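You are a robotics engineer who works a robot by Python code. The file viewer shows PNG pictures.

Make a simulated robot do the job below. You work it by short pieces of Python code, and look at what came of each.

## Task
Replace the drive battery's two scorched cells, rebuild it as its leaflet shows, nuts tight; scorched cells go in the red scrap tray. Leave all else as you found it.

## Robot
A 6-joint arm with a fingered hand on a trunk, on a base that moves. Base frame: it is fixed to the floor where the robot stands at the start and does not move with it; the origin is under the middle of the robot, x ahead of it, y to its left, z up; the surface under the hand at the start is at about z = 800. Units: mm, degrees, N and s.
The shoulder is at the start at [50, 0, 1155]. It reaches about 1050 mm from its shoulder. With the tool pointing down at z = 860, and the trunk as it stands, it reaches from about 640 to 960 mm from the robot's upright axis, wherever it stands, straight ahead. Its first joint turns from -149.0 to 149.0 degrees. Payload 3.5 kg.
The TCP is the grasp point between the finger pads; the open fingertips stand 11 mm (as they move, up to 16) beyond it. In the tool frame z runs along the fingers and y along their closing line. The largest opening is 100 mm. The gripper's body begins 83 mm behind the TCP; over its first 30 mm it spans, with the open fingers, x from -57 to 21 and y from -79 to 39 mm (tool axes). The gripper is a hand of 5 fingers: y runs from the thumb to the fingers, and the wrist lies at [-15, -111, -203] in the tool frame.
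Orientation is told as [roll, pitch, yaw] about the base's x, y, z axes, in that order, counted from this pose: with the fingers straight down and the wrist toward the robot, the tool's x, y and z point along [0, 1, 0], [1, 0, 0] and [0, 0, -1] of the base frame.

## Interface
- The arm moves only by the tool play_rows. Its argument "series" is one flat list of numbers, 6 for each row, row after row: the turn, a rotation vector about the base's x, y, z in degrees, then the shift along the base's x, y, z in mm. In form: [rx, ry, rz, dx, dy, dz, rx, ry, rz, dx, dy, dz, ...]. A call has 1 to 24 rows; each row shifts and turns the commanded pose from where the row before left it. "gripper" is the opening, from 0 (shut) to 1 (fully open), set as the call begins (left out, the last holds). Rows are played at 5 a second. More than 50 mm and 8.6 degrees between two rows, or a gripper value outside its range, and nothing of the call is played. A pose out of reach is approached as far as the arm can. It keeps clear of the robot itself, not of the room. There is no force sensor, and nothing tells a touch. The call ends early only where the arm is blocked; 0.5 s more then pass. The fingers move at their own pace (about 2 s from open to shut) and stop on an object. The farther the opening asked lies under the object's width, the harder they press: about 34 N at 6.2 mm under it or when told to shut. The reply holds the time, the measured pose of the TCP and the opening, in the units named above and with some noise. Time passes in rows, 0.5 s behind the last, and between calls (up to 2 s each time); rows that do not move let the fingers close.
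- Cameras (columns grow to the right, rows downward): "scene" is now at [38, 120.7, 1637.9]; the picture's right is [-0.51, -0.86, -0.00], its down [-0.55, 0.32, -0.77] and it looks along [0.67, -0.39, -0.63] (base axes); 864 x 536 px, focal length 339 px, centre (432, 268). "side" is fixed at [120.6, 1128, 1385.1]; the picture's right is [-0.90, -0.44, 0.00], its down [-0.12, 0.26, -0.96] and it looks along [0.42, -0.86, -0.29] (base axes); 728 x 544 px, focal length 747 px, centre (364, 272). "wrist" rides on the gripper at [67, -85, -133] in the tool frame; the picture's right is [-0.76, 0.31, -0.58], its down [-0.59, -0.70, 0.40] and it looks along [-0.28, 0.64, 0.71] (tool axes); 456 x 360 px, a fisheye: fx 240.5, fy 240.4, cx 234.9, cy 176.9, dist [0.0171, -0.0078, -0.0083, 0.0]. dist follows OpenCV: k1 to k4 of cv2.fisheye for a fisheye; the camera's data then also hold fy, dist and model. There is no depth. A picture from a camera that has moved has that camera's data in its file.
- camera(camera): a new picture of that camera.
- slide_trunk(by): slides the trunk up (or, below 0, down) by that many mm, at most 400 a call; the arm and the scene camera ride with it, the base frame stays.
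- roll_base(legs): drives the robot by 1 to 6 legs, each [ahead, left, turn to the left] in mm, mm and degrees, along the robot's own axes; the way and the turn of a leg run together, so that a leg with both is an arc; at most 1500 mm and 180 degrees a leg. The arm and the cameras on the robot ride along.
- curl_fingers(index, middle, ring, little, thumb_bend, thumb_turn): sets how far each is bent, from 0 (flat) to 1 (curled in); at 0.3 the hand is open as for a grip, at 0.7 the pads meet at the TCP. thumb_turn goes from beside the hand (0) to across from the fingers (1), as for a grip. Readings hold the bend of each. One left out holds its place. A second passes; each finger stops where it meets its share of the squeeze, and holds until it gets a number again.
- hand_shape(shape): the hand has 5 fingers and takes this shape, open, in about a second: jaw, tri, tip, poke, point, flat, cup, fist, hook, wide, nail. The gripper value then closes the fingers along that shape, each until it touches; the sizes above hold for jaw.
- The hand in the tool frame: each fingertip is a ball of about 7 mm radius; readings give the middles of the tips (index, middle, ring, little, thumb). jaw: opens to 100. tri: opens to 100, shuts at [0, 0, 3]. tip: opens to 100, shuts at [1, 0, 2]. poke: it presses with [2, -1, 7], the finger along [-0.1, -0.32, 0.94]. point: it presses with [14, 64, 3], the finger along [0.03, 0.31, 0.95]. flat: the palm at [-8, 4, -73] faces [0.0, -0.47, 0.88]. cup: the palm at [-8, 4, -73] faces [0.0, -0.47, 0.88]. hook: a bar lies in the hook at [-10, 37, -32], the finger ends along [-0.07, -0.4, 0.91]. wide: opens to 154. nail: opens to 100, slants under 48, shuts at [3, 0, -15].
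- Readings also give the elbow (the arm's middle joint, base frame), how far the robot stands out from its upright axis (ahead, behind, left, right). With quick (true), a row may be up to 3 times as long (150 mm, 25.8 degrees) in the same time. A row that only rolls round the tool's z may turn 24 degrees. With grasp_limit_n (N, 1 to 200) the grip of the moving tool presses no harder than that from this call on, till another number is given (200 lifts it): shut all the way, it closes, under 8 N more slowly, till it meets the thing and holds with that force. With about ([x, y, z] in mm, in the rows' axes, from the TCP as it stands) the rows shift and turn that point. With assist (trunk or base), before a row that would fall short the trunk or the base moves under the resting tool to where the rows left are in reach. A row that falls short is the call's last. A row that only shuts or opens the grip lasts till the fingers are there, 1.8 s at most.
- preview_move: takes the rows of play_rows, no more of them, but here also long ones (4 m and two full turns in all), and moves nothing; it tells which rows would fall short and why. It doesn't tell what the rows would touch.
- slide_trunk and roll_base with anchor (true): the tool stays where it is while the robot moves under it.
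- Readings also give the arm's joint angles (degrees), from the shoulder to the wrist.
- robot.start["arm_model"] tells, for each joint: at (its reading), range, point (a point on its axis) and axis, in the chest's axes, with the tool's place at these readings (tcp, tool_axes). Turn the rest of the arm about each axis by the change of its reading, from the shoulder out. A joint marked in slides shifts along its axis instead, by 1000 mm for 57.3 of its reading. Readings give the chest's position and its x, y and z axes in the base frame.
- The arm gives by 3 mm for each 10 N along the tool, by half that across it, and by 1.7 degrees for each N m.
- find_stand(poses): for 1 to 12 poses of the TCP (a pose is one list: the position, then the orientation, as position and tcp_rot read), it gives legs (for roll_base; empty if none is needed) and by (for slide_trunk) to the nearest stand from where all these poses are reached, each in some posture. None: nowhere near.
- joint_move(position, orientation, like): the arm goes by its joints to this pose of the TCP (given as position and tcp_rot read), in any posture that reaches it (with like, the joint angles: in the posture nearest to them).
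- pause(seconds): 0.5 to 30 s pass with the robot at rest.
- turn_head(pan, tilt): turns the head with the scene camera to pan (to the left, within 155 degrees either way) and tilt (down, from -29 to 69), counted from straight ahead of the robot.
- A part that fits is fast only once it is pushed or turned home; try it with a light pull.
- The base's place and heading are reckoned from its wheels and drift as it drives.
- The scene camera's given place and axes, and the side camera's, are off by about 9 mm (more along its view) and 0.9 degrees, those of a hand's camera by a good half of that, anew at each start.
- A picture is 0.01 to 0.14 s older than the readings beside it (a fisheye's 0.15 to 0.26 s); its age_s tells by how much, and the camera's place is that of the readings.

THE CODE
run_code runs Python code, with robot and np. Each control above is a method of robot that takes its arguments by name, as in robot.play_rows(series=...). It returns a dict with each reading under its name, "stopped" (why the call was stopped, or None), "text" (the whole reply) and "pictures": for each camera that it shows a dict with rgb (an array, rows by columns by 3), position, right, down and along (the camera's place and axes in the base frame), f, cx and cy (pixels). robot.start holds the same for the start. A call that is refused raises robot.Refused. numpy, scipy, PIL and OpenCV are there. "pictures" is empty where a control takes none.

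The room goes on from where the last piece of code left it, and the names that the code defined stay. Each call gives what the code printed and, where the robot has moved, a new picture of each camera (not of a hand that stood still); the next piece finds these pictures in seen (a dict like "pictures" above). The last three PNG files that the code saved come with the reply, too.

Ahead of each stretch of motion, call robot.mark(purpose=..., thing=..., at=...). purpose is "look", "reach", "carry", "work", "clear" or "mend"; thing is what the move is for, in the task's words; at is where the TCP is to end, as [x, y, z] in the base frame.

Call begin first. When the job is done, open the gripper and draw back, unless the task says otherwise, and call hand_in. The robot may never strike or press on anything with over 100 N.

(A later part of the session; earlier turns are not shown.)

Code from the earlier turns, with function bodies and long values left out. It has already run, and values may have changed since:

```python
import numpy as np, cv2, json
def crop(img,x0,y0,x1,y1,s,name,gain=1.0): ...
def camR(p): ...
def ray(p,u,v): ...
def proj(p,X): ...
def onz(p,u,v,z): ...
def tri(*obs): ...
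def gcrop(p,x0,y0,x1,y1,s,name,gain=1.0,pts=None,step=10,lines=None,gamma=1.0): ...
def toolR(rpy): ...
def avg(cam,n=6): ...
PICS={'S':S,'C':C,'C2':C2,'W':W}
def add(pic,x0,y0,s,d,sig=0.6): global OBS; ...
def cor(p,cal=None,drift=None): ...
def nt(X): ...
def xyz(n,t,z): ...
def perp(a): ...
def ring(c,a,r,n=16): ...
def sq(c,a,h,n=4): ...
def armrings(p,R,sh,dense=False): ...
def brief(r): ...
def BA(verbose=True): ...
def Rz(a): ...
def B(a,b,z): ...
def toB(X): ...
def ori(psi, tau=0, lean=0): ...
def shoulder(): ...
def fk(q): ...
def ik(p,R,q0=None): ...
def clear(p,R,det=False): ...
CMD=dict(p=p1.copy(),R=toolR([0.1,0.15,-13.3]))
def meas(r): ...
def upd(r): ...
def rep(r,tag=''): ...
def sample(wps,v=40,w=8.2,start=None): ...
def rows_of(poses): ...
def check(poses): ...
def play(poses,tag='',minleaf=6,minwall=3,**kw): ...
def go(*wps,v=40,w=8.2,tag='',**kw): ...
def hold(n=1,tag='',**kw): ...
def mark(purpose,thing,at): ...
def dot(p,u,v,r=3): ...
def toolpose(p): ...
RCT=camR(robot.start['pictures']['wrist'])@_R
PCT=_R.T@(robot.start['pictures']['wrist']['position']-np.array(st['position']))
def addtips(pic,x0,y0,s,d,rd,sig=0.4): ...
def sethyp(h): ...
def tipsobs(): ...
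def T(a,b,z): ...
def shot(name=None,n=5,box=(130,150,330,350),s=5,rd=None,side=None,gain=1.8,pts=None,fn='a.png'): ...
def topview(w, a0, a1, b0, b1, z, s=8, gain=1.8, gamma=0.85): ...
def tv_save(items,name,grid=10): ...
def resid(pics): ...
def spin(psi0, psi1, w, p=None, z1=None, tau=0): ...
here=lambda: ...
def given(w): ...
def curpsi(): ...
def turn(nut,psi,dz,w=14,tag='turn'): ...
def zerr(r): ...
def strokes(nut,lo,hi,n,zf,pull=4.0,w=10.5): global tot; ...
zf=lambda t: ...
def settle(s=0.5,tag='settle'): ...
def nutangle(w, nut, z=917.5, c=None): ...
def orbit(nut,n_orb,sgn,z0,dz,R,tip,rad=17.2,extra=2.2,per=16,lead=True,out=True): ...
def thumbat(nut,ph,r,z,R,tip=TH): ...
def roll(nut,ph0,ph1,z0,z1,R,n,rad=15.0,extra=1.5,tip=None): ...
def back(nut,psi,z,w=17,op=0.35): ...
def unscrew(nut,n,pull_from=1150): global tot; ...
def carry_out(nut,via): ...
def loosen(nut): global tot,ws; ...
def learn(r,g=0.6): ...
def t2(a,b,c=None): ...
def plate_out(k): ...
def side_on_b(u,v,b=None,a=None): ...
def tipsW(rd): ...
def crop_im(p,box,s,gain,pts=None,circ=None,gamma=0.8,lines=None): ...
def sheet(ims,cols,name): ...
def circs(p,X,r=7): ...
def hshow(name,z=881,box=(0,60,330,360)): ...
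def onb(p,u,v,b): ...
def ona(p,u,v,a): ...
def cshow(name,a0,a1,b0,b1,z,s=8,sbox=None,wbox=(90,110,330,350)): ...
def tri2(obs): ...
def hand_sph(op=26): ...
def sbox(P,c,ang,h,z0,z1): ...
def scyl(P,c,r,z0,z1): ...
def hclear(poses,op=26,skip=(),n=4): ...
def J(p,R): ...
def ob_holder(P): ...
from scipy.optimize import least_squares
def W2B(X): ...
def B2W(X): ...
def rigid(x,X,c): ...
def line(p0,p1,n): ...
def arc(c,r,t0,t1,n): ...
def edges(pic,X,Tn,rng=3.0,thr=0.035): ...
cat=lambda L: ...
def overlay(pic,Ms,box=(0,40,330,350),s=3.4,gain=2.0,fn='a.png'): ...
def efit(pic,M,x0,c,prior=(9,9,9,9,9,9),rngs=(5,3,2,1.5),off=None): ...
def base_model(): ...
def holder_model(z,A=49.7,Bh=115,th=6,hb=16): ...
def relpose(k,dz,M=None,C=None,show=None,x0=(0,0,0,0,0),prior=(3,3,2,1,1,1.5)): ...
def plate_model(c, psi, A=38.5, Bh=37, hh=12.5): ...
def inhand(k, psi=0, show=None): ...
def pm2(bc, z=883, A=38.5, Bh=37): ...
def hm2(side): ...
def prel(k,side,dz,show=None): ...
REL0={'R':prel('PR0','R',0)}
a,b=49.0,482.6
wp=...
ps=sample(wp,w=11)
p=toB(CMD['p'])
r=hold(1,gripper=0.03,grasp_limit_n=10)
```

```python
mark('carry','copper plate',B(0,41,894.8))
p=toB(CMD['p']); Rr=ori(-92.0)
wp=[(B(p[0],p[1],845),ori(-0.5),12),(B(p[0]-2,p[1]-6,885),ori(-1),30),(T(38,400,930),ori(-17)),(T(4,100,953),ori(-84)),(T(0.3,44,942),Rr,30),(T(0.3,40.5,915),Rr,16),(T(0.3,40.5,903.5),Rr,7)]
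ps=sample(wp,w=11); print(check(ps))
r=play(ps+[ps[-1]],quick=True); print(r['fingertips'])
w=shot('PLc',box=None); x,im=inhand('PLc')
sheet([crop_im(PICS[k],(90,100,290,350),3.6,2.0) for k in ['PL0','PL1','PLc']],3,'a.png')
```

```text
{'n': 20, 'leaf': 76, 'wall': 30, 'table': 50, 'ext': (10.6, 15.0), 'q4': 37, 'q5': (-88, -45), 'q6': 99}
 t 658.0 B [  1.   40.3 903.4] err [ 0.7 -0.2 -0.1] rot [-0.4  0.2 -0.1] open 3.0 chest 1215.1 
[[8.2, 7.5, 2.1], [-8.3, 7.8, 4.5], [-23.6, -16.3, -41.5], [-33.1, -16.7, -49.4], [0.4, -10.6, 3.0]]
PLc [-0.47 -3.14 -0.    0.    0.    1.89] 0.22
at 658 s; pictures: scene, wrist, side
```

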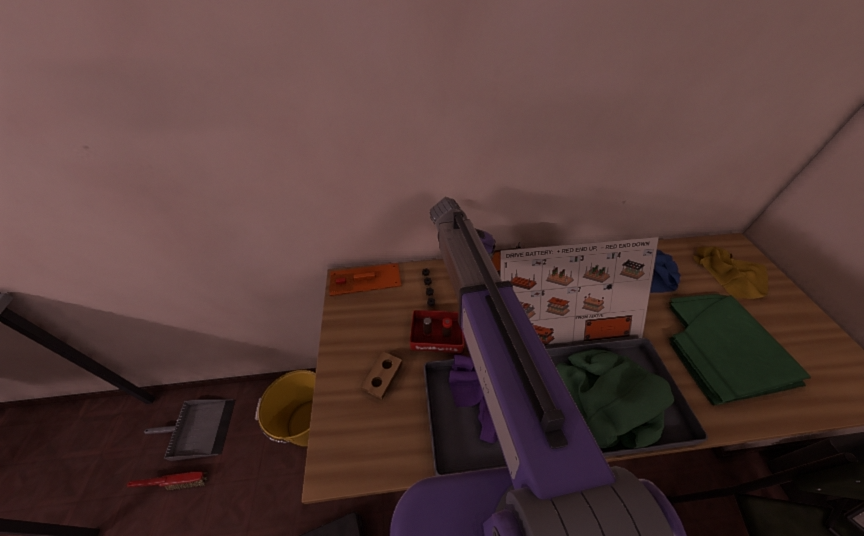

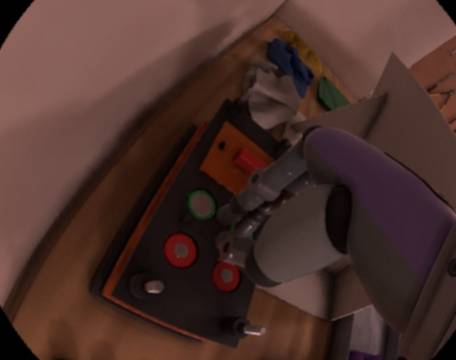

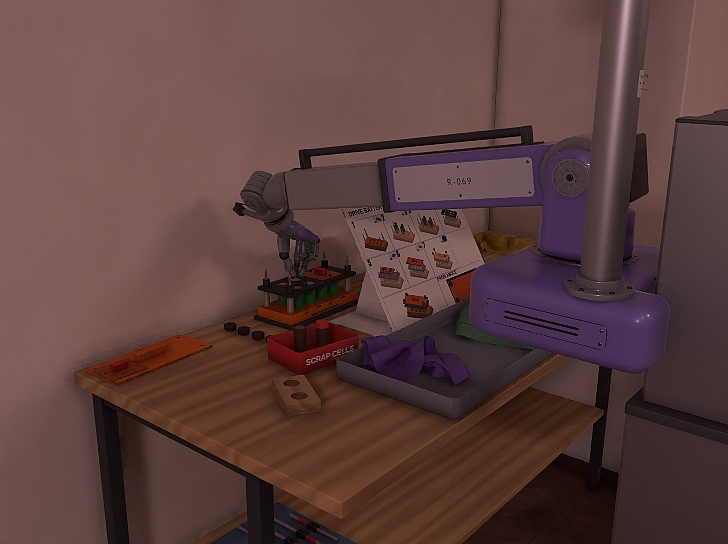

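```python
sd=avg('side',8); sc=avg('scene',8); PICS['SDPL']=sd; PICS['SCPL']=sc
sheet([crop_im(PICS['SDHR1'],(75,325,220,395),7,2.0),crop_im(sd,(75,325,220,395),7,2.0)],1,'a.png')
sheet([crop_im(PICS['SCHR1'],(320,255,410,305),11,2.0),crop_im(sc,(320,255,410,305),11,2.0)],1,'b.png')
for k in ['PL0','PR0','PRb','PRb3','PLb']: print(k,PICS[k]['rd']['fingertips'][:2],PICS[k]['rd']['fingertips'][4],PICS[k]['rd']['opening'],PICS[k]['rd']['bend'])
sheet([crop_im(PICS[k],(190,190,270,280),6,2.0) for k in ['PL0','PRb3','PLb']],3,'c.png')
```

```text
PL0 [[9.8, 11.2, 2.0], [-9.0, 10.9, 2.8]] [0.4, -13.1, 2.0] 13.5 [0.68, 0.67, 0.97, 1.0, 0.65, 1.0]
PR0 [[8.0, 11.8, 2.7], [-8.3, 11.4, 4.5]] [-0.1, -12.3, 2.4] 10.9 [0.65, 0.66, 0.98, 1.0, 0.66, 1.0]
PRb [[7.9, 11.7, 3.4], [-9.2, 11.7, 4.1]] [-0.2, -15.8, 2.8] 15.8 [0.67, 0.66, 0.94, 0.96, 0.63, 1.0]
PRb3 [[8.6, 10.3, 3.1], [-9.7, 10.1, 3.5]] [0.6, -13.8, 1.5] 13.2 [0.68, 0.68, 0.98, 1.0, 0.64, 1.0]
PLb [[8.7, 8.4, 3.6], [-9.2, 9.3, 3.4]] [0.1, -15.1, 3.5] 8.2 [0.69, 0.68, 0.97, 1.0, 0.64, 1.0]
at 658 s; pictures: a.png, b.png, c.png
```

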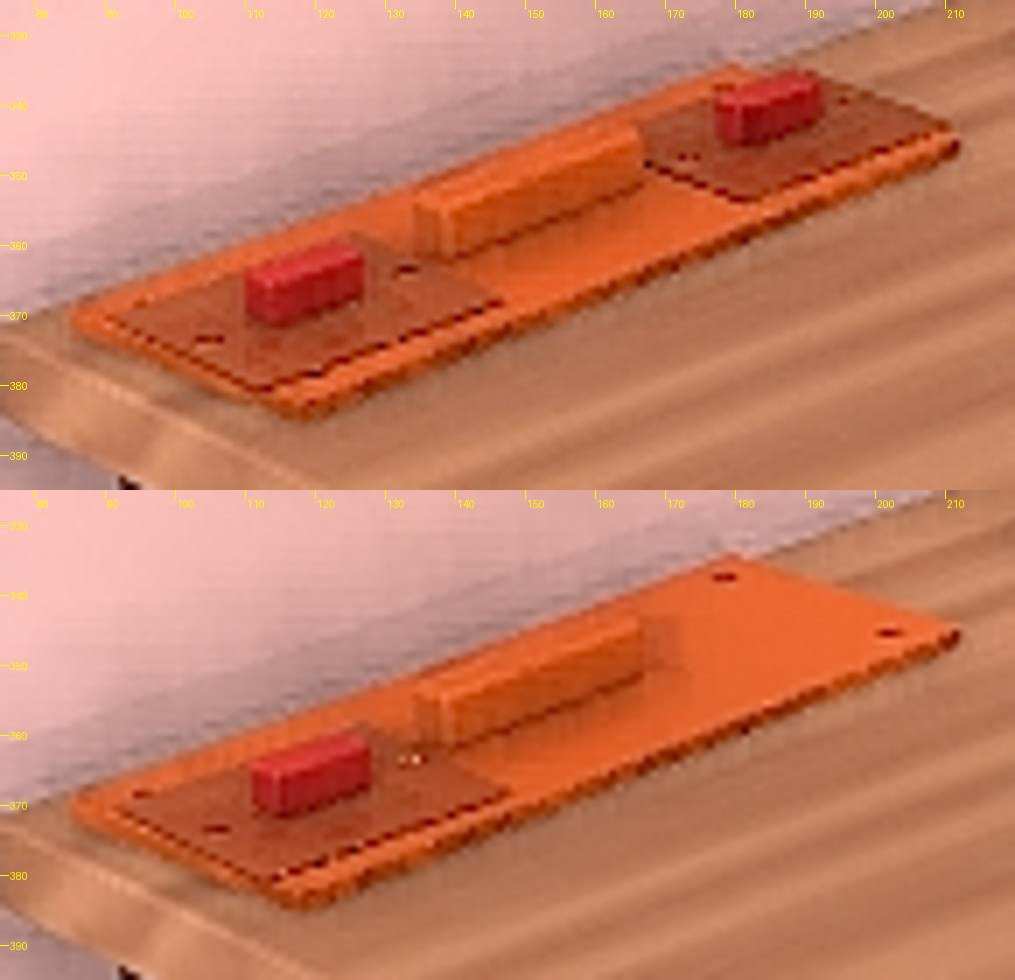

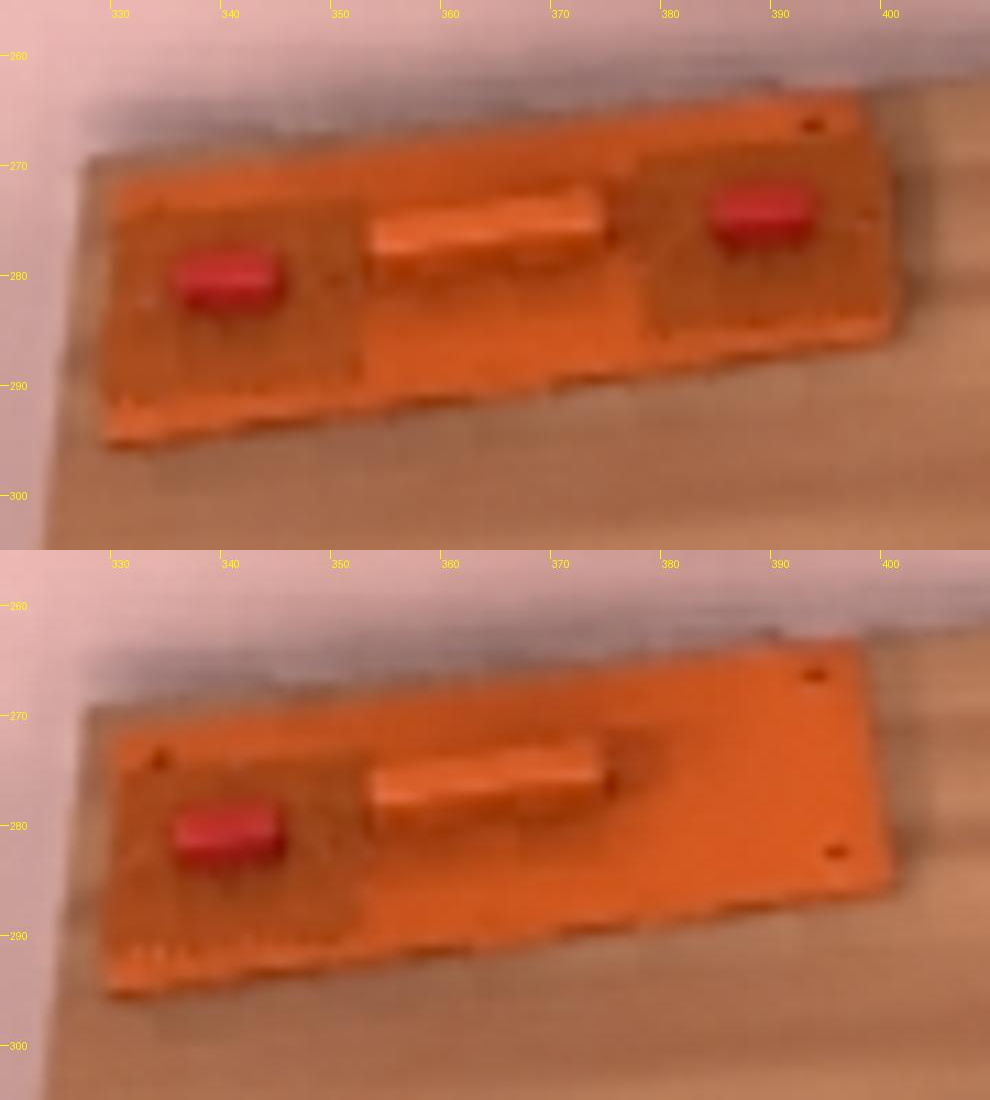

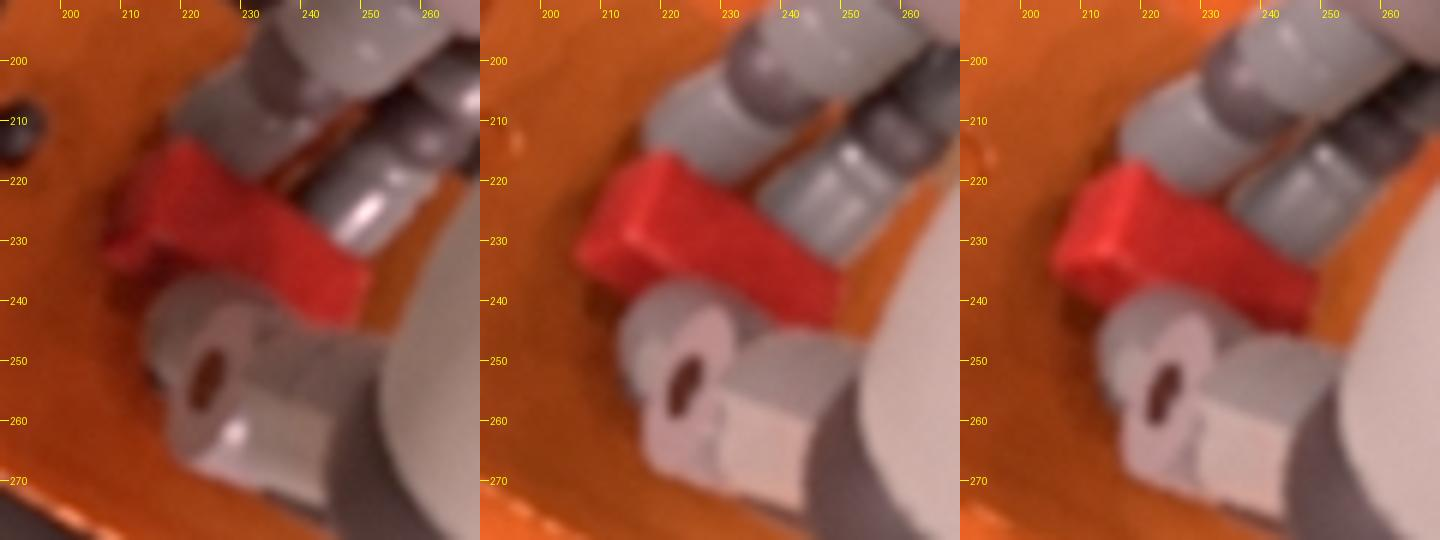

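```python
def inhand6(k,x0=(0,0,0,0,0,0)):
    p=dict(PICS[k]); P0=B(0,0,900); R=ori(-90); p['position']=P0+R@PCT; p['right'],p['down'],p['along']=RCT@R.T
    c=np.array([0,0,888.]); A=38.5;Bh=37; z=888
    M=cat([line((A,34,z),(A,-34,z),26),line((36,Bh,z),(-36,Bh,z),26),line((36,-Bh,z),(16,-Bh,z),10),line((-A,35,z),(-A,26,z),4),
           line((15,-5,z+12.5),(15,5,z+12.5),4),line((13,-7,z+12.5),(-13,-7,z+12.5),8),line((15,-5,z),(15,5,z),4)])
    x,res=efit(p,M,x0,c,prior=(4,4,3,.3,.3,3),rngs=(3,2,1.5)); print(k,x.round(2),np.nanmedian(np.abs(res)).round(2))
    return overlay(p,[(rigid(x,M[0],c),(0,255,255))],box=(140,155,280,315),s=3.6,fn=None)
sheet([inhand6(k) for k in ['PL0','PR0','PRb','PRb3','PLb','PLpL','PLpR','PRe']],4,'a.png')
```

```text
PL0 [-1.4   0.13 -1.92  0.15  0.05  0.21] 0.1
PR0 [-1.24 -0.82 -1.24  0.19  0.02 -1.81] 0.15
PRb [-1.81 -1.35 -2.1  -0.04  0.05 -1.82] 0.18
PRb3 [-2.16 -0.78 -2.27 -0.07  0.05 -1.01] 0.22
PLb [-0.95  1.4   1.69  0.01 -0.08  2.44] 0.27
PLpL [-1.97 -2.95 -5.67  0.1   0.   -1.21] 0.21
PLpR [-1.84 -2.11 -3.13 -0.02  0.08 -0.92] 0.18
PRe [-2.55  0.77 -3.08  0.26  0.08  1.12] 0.17
at 658 s; pictures: none, as the robot has not moved
```

```python
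a,b=47.5,482.2; p=toB(CMD['p'])
mark('mend','copper plate',B(a,b,822.5))
wp=[(B(p[0],p[1]+4,940),ori(-91),25),(T(3,95,953),ori(-83)),(T(a-10,b-60,925),ori(-12)),(T(a,b,875),ori(1)),(T(a,b,836),ori(1),22)]
ps=sample(wp,w=11); print(check(ps),hclear(ps,28))
r=play(ps+[ps[-1]],quick=True,gripper=0.28); learn(r)
w=shot('PLa2',box=None)
for k,z in [('PLa2',809.5)]:
    c=np.array([a,b,z]); M=plate_model(c,0,Bh=36); M=(M[0][:56],M[1][:56])
    x,res=efit(PICS[k],M,[0]*6,c,prior=(4,4,.05,.05,.05,3),rngs=(5,3,2,1.5)); print(k,x.round(2),np.nanmedian(np.abs(res)))
    overlay(PICS[k],[(rigid(x,plate_model(c,0,Bh=36)[0],c),(0,255,255))],box=(130,150,290,320),s=5,fn='a.png')
```

```text
{'n': 16, 'leaf': 77, 'wall': 30, 'table': 58, 'ext': (10.4, 14.7), 'q4': 37, 'q5': (-87, -45), 'q6': 98} [(3.2, 'lid', 0), (25.0, 'table', 0), (26.1, 'cB2', 0), (26.4, 'cF2', 0)]
 t 661.8 B [ 46.6 483.1 835.4] err [-0.9  0.9 -0.6] rot [-0.2 -0.1 -0.3] open 25.6 chest 1214.1 
PLa2 [-0.3  -0.95  0.    0.    0.   -1.93] 0.19491596690128085
at 662 s; pictures: scene, wrist, side, a.png
```

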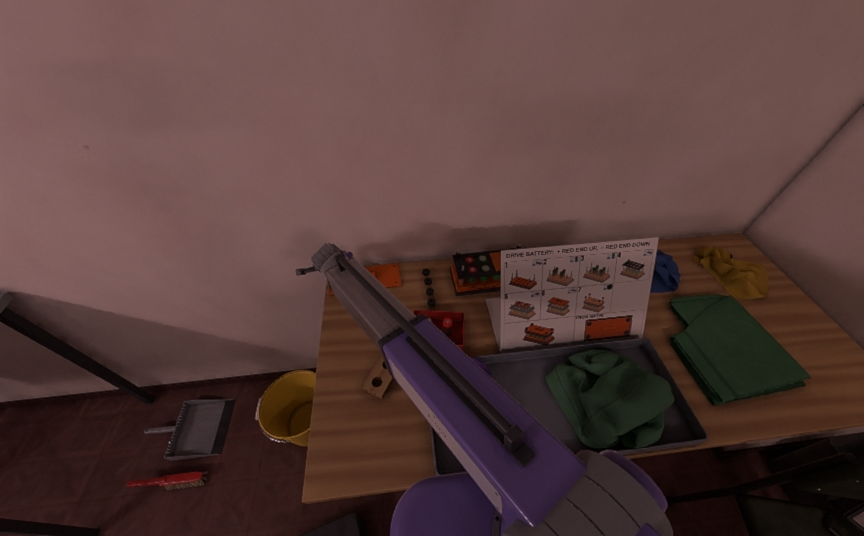

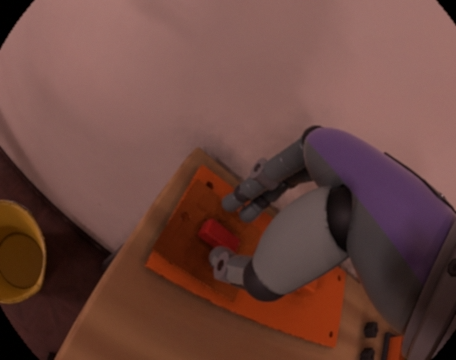

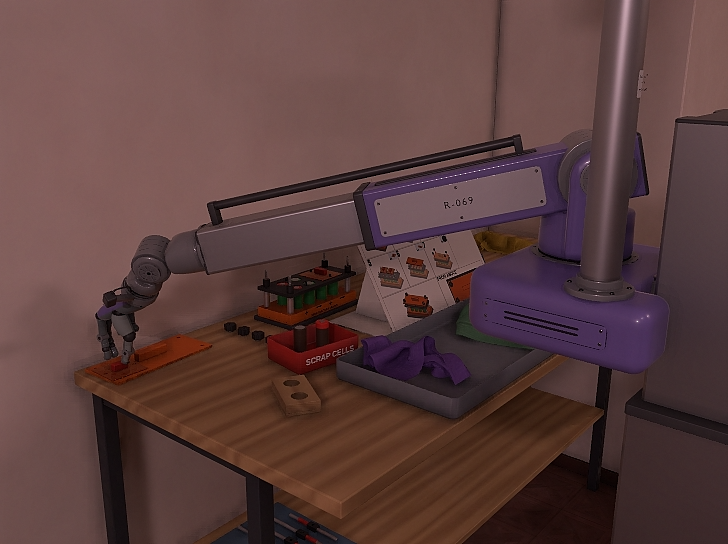

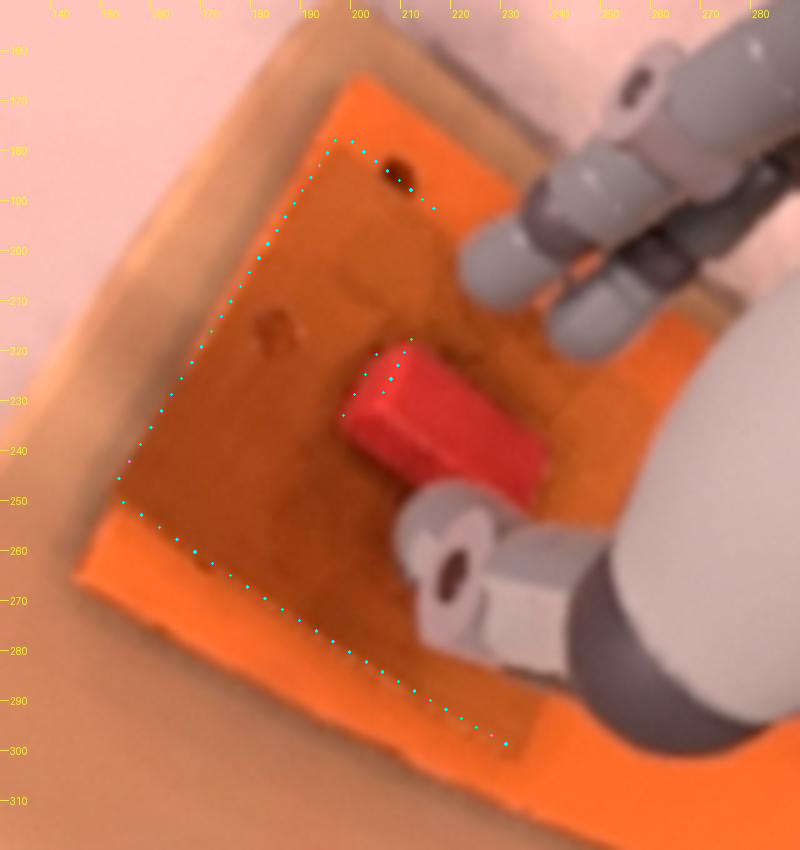

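```python
r=go((B(46.6,482.0,826),ori(0),7),(B(46.6,482.0,822.3),ori(0),3))
w=shot('PLb1',box=None); inhand('PLb1')
r=hold(1,gripper=0.0,grasp_limit_n=12); print(r['fingertips'])
w=shot('PLb2',box=None); inhand('PLb2')
mark('carry','copper plate',B(0,41,894.8))
p=CMD['p']; R=CMD['R']
r=play([(p+[0,0,dz],R) for dz in (0.6,1.2,1.8,2.4,4,7)]); print(r['fingertips'])
w=shot('PLb3',box=None); inhand('PLb3')
sheet([crop_im(PICS[k],(140,150,290,320),4,2.0) for k in ['PLb1','PLb2','PLb3']],3,'a.png')
```

```text
t 663.0 B [ 48.  481.3 823.3] err [ 1.4 -0.7  1. ] rot [-0.3 -0.1  0. ] open 25.6 chest 1214.1 
PLb1 [ 1.11 -0.83  0.    0.   -0.   -1.49] 0.22
 t 664.5 B [ 48.1 481.3 822.9] err [ 1.5 -0.7  0.6] rot [-0.3 -0.1  0. ] open 10.4 chest 1214.1 
[[7.1, 12.1, 2.9], [-8.7, 10.4, 4.2], [-23.0, -18.3, -46.0], [-30.7, -18.5, -55.3], [0.1, -12.8, 2.3]]
PLb2 [-0.91 -0.64 -0.   -0.   -0.   -3.56] 0.25
 t 666.3 B [ 47.5 481.8 829.2] err [ 0.9 -0.2 -0.1] rot [-0.3 -0.1  0. ] open 9.5 chest 1214.1 
[[8.2, 10.7, 2.9], [-8.7, 10.4, 4.2], [-23.0, -18.4, -55.4], [-32.1, -17.5, -62.3], [0.1, -12.8, 2.3]]
PLb3 [ 0.64  0.61  0.    0.   -0.    0.46] 0.32
at 666 s; pictures: scene, wrist, side, a.png
```

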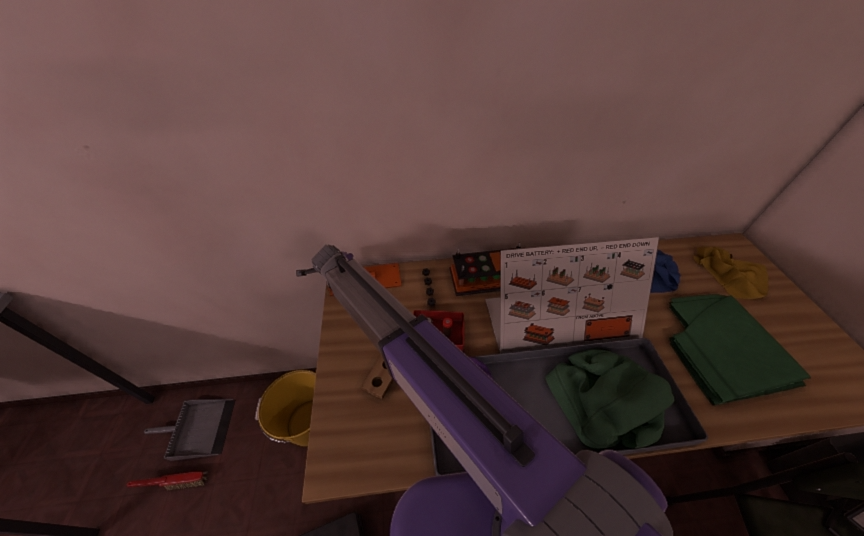

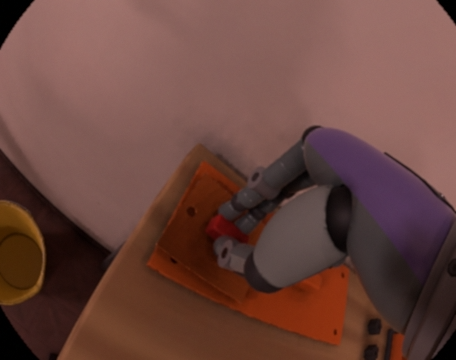

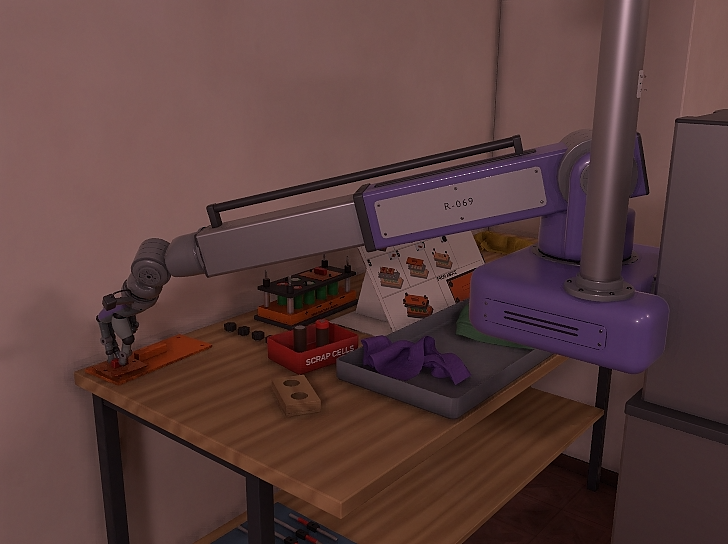

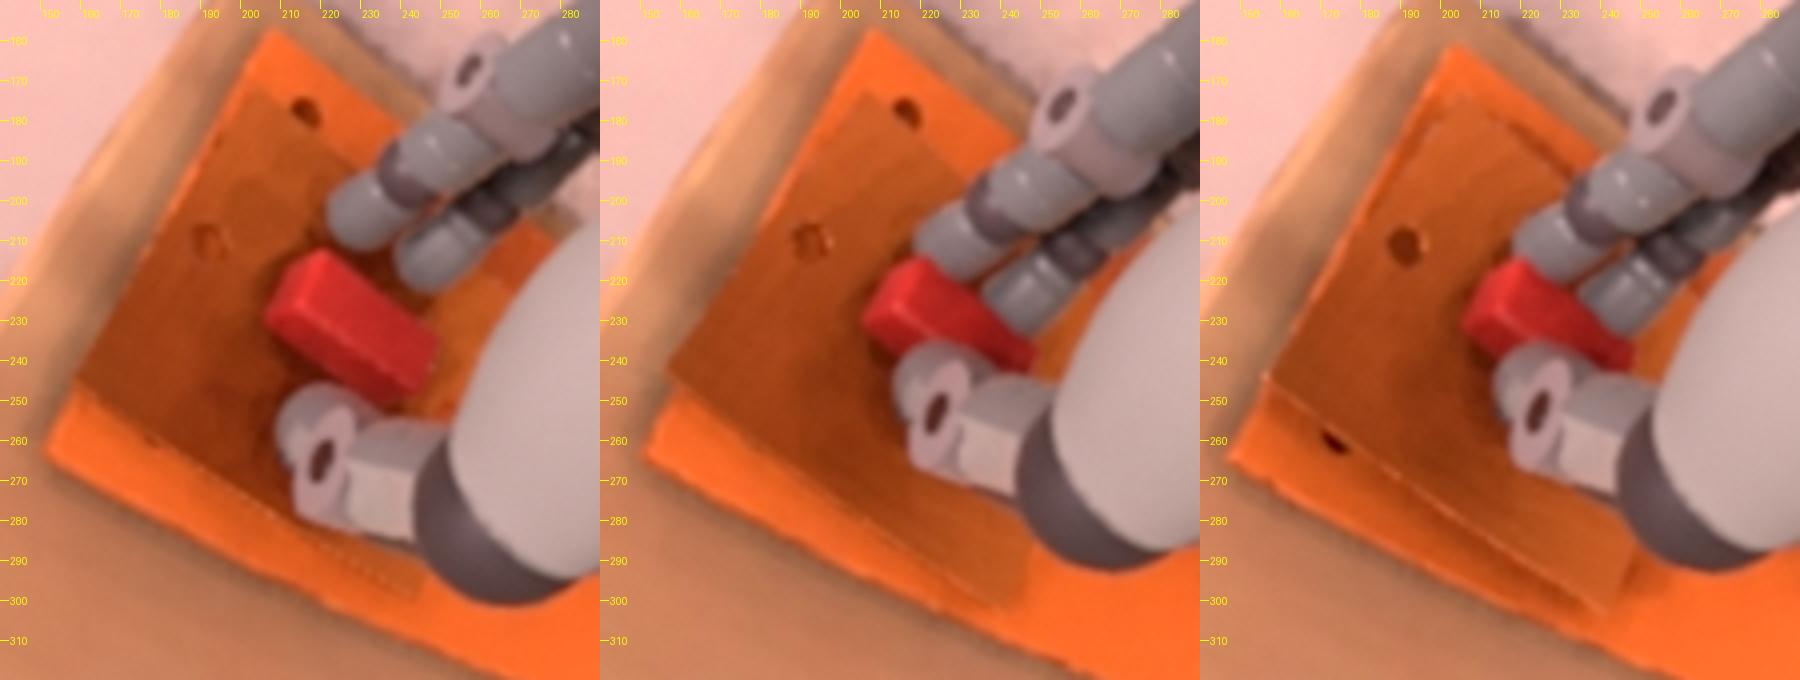

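```python
def cornerfit(k,pts,show=None):
    p=dict(PICS[k]); P0=B(0,0,900); R=ori(-90); p['position']=P0+R@PCT; p['right'],p['down'],p['along']=RCT@R.T
    c=np.array([0,0,888.]); X=np.array([[38.5,-37,888],[38.5,37,888],[-38.5,37,888],[29.5,0,888]])
    f=lambda x:np.r_[(proj(cor(p),B2W(rigid(x,X,c)))-np.array(pts)).ravel(),x/np.array([20,20,20,30,30,30])]
    x=least_squares(f,np.zeros(6)).x; print(k,x.round(2),np.abs(f(x)[:8]).max().round(2)); return x
sheet([crop_im(PICS[k],(145,160,265,315),6,2.0) for k in ['PL1','PLb3']],2,'a.png')
sd=avg('side',8); sheet([crop_im(sd,(85,345,165,390),12,2.0)],1,'b.png')
```

```text
at 666 s; pictures: a.png, b.png
```

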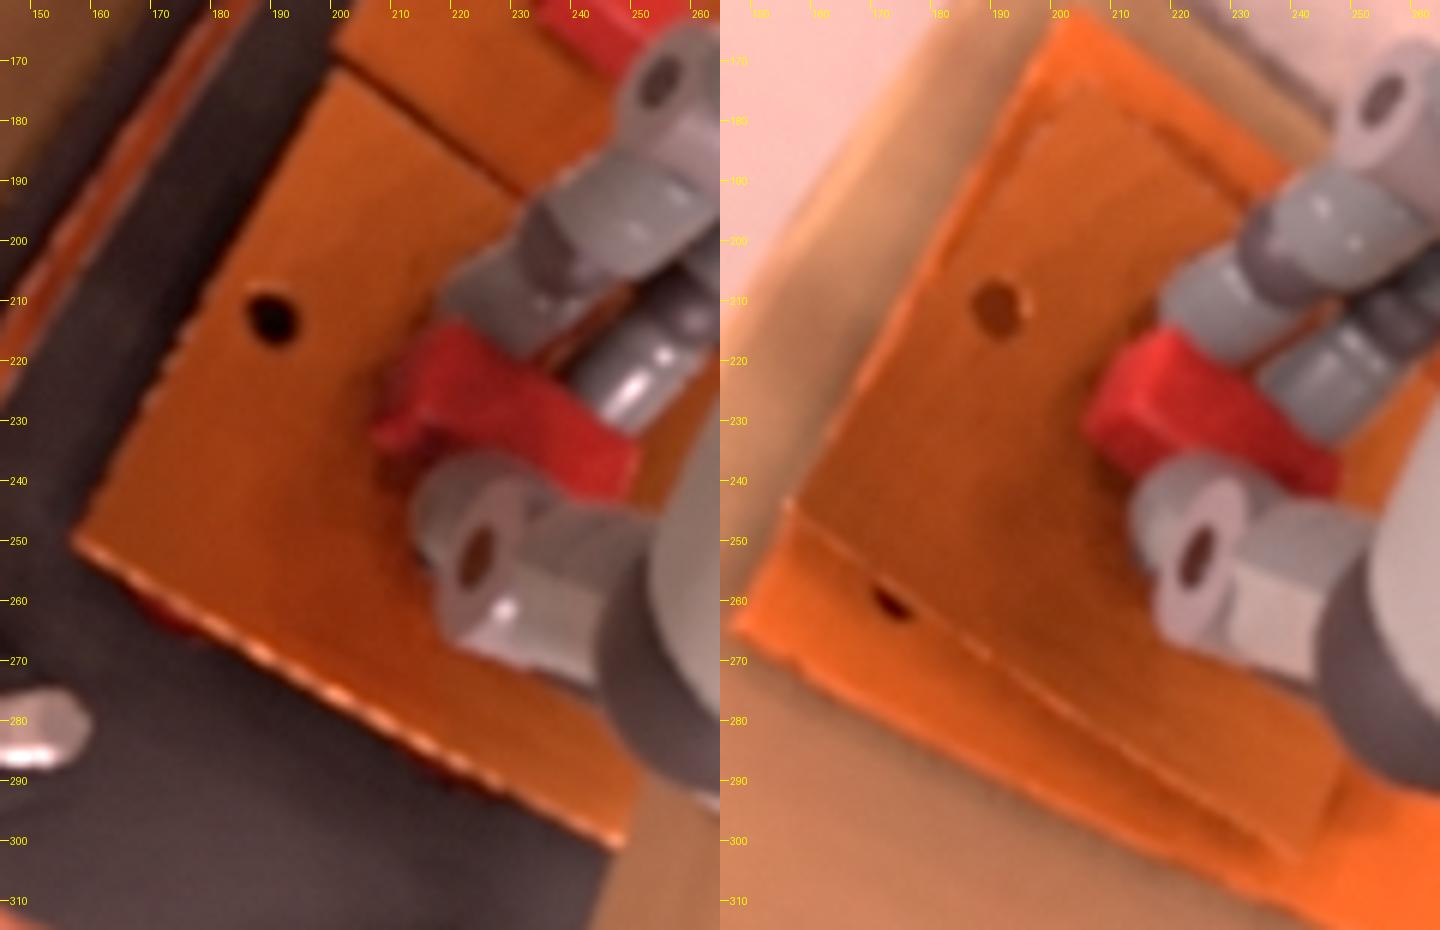

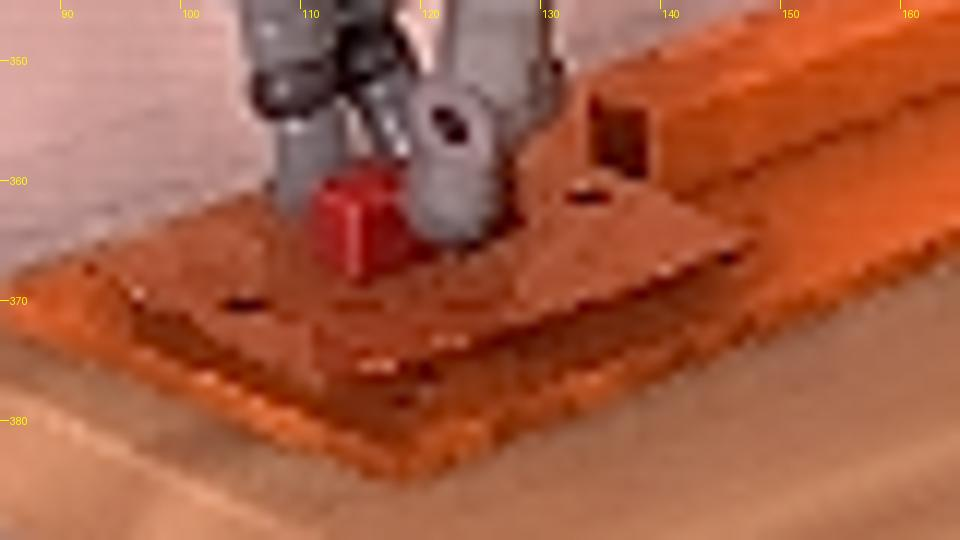

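```python
x0=cornerfit('PL1',[(200.8,170.8),(157,250.7),(248.7,302),(190.3,213.2)])
x1=cornerfit('PLb3',[(205.3,173),(155.8,244.6),(242,304),(191.2,211.6)])
print((x1-x0).round(2))
```

```text
PL1 [-0.64  0.76 -1.43  2.86 -0.18  0.14] 0.72
PLb3 [-1.9  -0.06 -5.39  2.56 -0.39 -4.93] 0.93
[-1.26 -0.82 -3.97 -0.3  -0.21 -5.07]
at 666 s; pictures: none, as the robot has not moved
```

```python
mark('mend','copper plate',B(46.6,482,819.8))
r=go((B(46.6,482.0,822.0),ori(0),3))
r=play([(B(46.4,482.0,z),ori(0)) for z in (822,822,821,819.7,819.7)],gripper=0.22)
w=shot('PLb4',box=None); inhand('PLb4')
sheet([crop_im(PICS[k],(140,150,290,320),4,2.0) for k in ['PLb1','PLb4','PLb']],3,'a.png')
```

```text
t 667.3 B [ 46.8 481.9 823.5] err [ 0.2 -0.1  1.5] rot [-0.3 -0.1  0. ] open 9.5 chest 1214.1 
 t 669.5 B [ 46.6 482.3 820.4] err [0.2 0.3 0.7] rot [-0.3 -0.1  0. ] open 21.2 chest 1214.1 
PLb4 [-0.   -0.9  -0.   -0.    0.   -2.41] 0.42
at 670 s; pictures: scene, wrist, side, a.png
```

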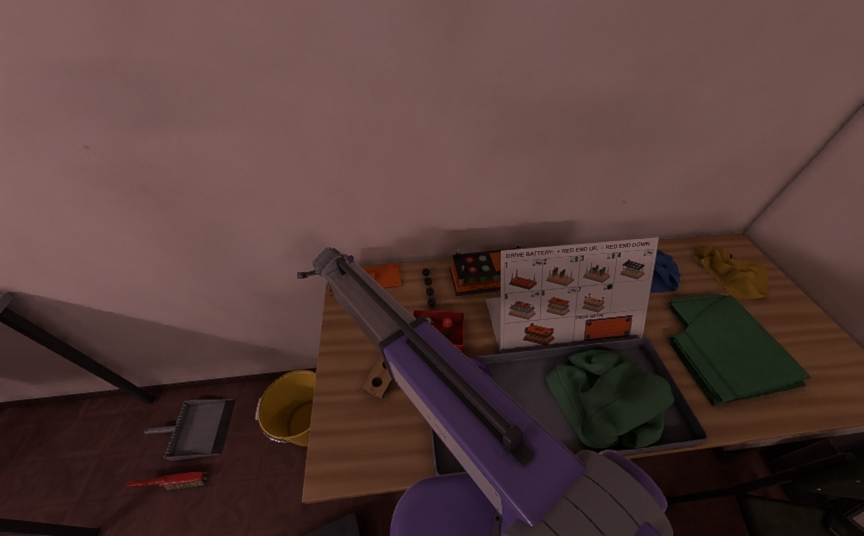

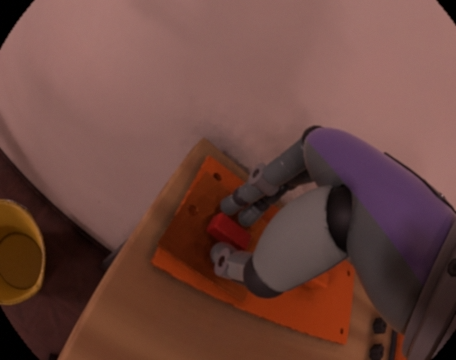

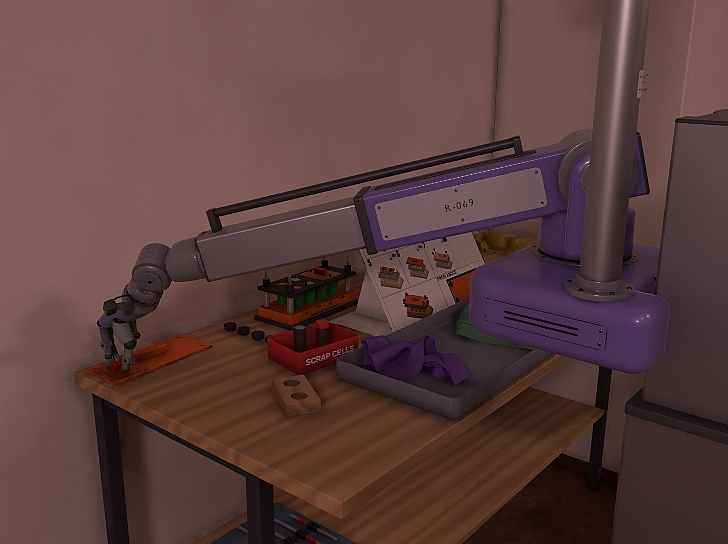

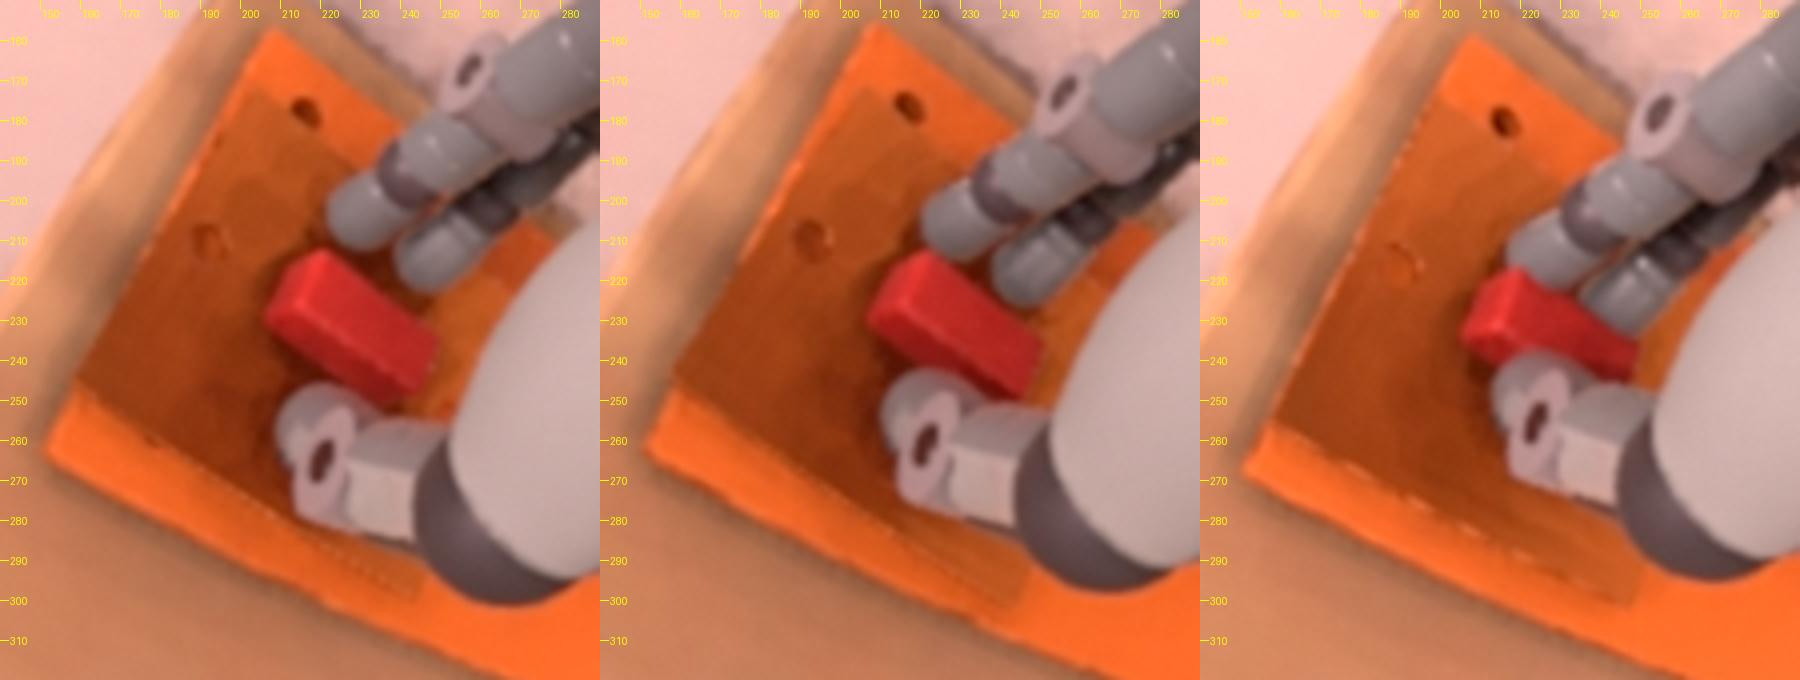

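```python
LC=np.array([56,402.5,806.5])
def lid_model_tab(kind):
    z=0
    if kind=='L':
        L=[line((48,115,z),(32,115,z),8),line((-44,115,z-2.5),(-48,115,z-2.5),2),line((50,112,z),(50,92,z),8),line((-50,112,z-5),(-50,-112,z-5),60),line((-48,-115,z),(20,-115,z),16),arc((-36,-100,z),3.75,0,330,8)]
    else:
        L=[line((48,115,z),(-48,115,z),16),line((50,112,z),(50,-70,z),40),line((-50,100,z-5),(-50,-112,z-5),60),arc((36,100,z),3.75,0,330,8)]
    X,Tn=cat(L); return X@Rz(1.1).T+LC,Tn@Rz(1.1).T
ims=[]
for k in ['PLpL','PLb','PLb1','PLb4','PLpR','PRb','PRb3']:
    M=lid_model_tab(k[1]); x,res=efit(PICS[k],M,[0]*6,LC,prior=(4,4,5,.25,.25,1),rngs=(5,3,2,1.5))
    t=toB(meas(PICS[k]['rd'])[0]); q=rigid(x,np.array([[t[0],t[1],806.5]]),LC)[0]
    print(k,x.round(2),np.nanmedian(np.abs(res)).round(2),'TCP over lid',round(t[2]-q[2],1))
    if k in('PLb4','PRb'): ims.append(overlay(PICS[k],[(rigid(x,M[0],LC),(0,255,255))],box=(0,30,380,360),s=2.4,fn=None))
sheet(ims,2,'a.png')
```

```text
PLpL [-2.3   2.8  -0.71 -0.27  0.15  0.12] 0.18 TCP over lid 14.5
PLb [-0.83  2.88  0.38 -0.26  0.13  0.1 ] 0.14 TCP over lid 16.2
PLb1 [ 0.15  1.29 -0.35 -0.26  0.13  0.22] 0.17 TCP over lid 17.5
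PLb4 [-1.52  2.93 -0.74 -0.23  0.13  0.3 ] 0.17 TCP over lid 14.9
PLpR [-1.    1.75 -1.38 -0.15  0.12  0.07] 0.24 TCP over lid 15.5
PRb [ 0.62  3.49 -1.39 -0.35  0.03 -0.12] 0.19 TCP over lid 15.5
PRb3 [ 0.43  4.03 -1.2  -0.37  0.05 -0.17] 0.17 TCP over lid 15.7
at 670 s; pictures: a.png
```

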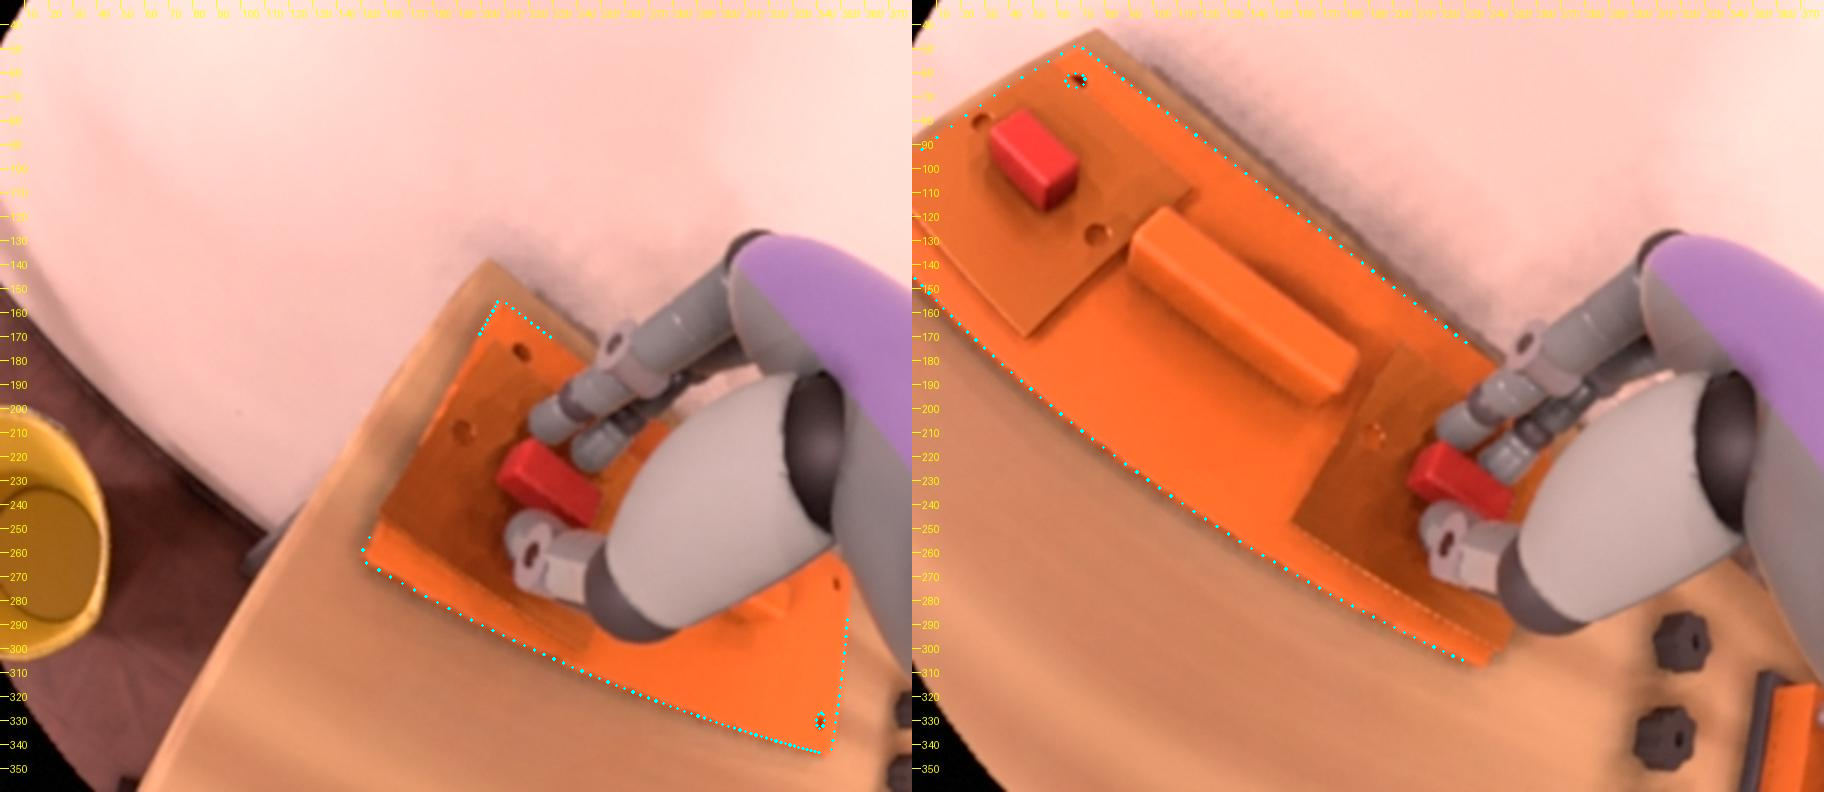

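```python
r=hold(1,gripper=0.0,grasp_limit_n=11); print(r['fingertips'])
mark('carry','copper plate',B(0,41,894.8))
p=CMD['p']; R=CMD['R']
r=play([(p+[0,0,dz],R) for dz in (0.5,1.0,1.4,1.8,2.4,4,7,10)]); print(r['fingertips'])
w=shot('PLb5',box=None); inhand('PLb5')
sheet([crop_im(PICS[k],(145,160,265,315),6,2.0) for k in ['PLb3','PLb5']],2,'a.png')
```

```text
t 670.6 B [ 46.6 482.3 820.4] err [0.2 0.3 0.7] rot [-0.3 -0.1  0. ] open 13.4 chest 1214.1 
[[9.4, 13.4, 2.4], [-8.0, 10.5, 4.4], [-22.7, -16.6, -42.0], [-32.8, -16.3, -49.7], [-0.5, -13.6, 1.8]]
 t 672.6 B [ 47.  481.2 829.6] err [ 0.6 -0.8 -0.1] rot [-0.3 -0.1  0. ] open 10.5 chest 1214.1 
[[10.0, 12.2, 2.8], [-8.6, 11.3, 3.3], [-23.1, -20.1, -55.5], [-32.0, -17.1, -63.2], [0.7, -13.1, 1.8]]
PLb5 [-1.12 -0.46  0.    0.   -0.    0.76] 0.24
at 673 s; pictures: scene, wrist, side, a.png
```

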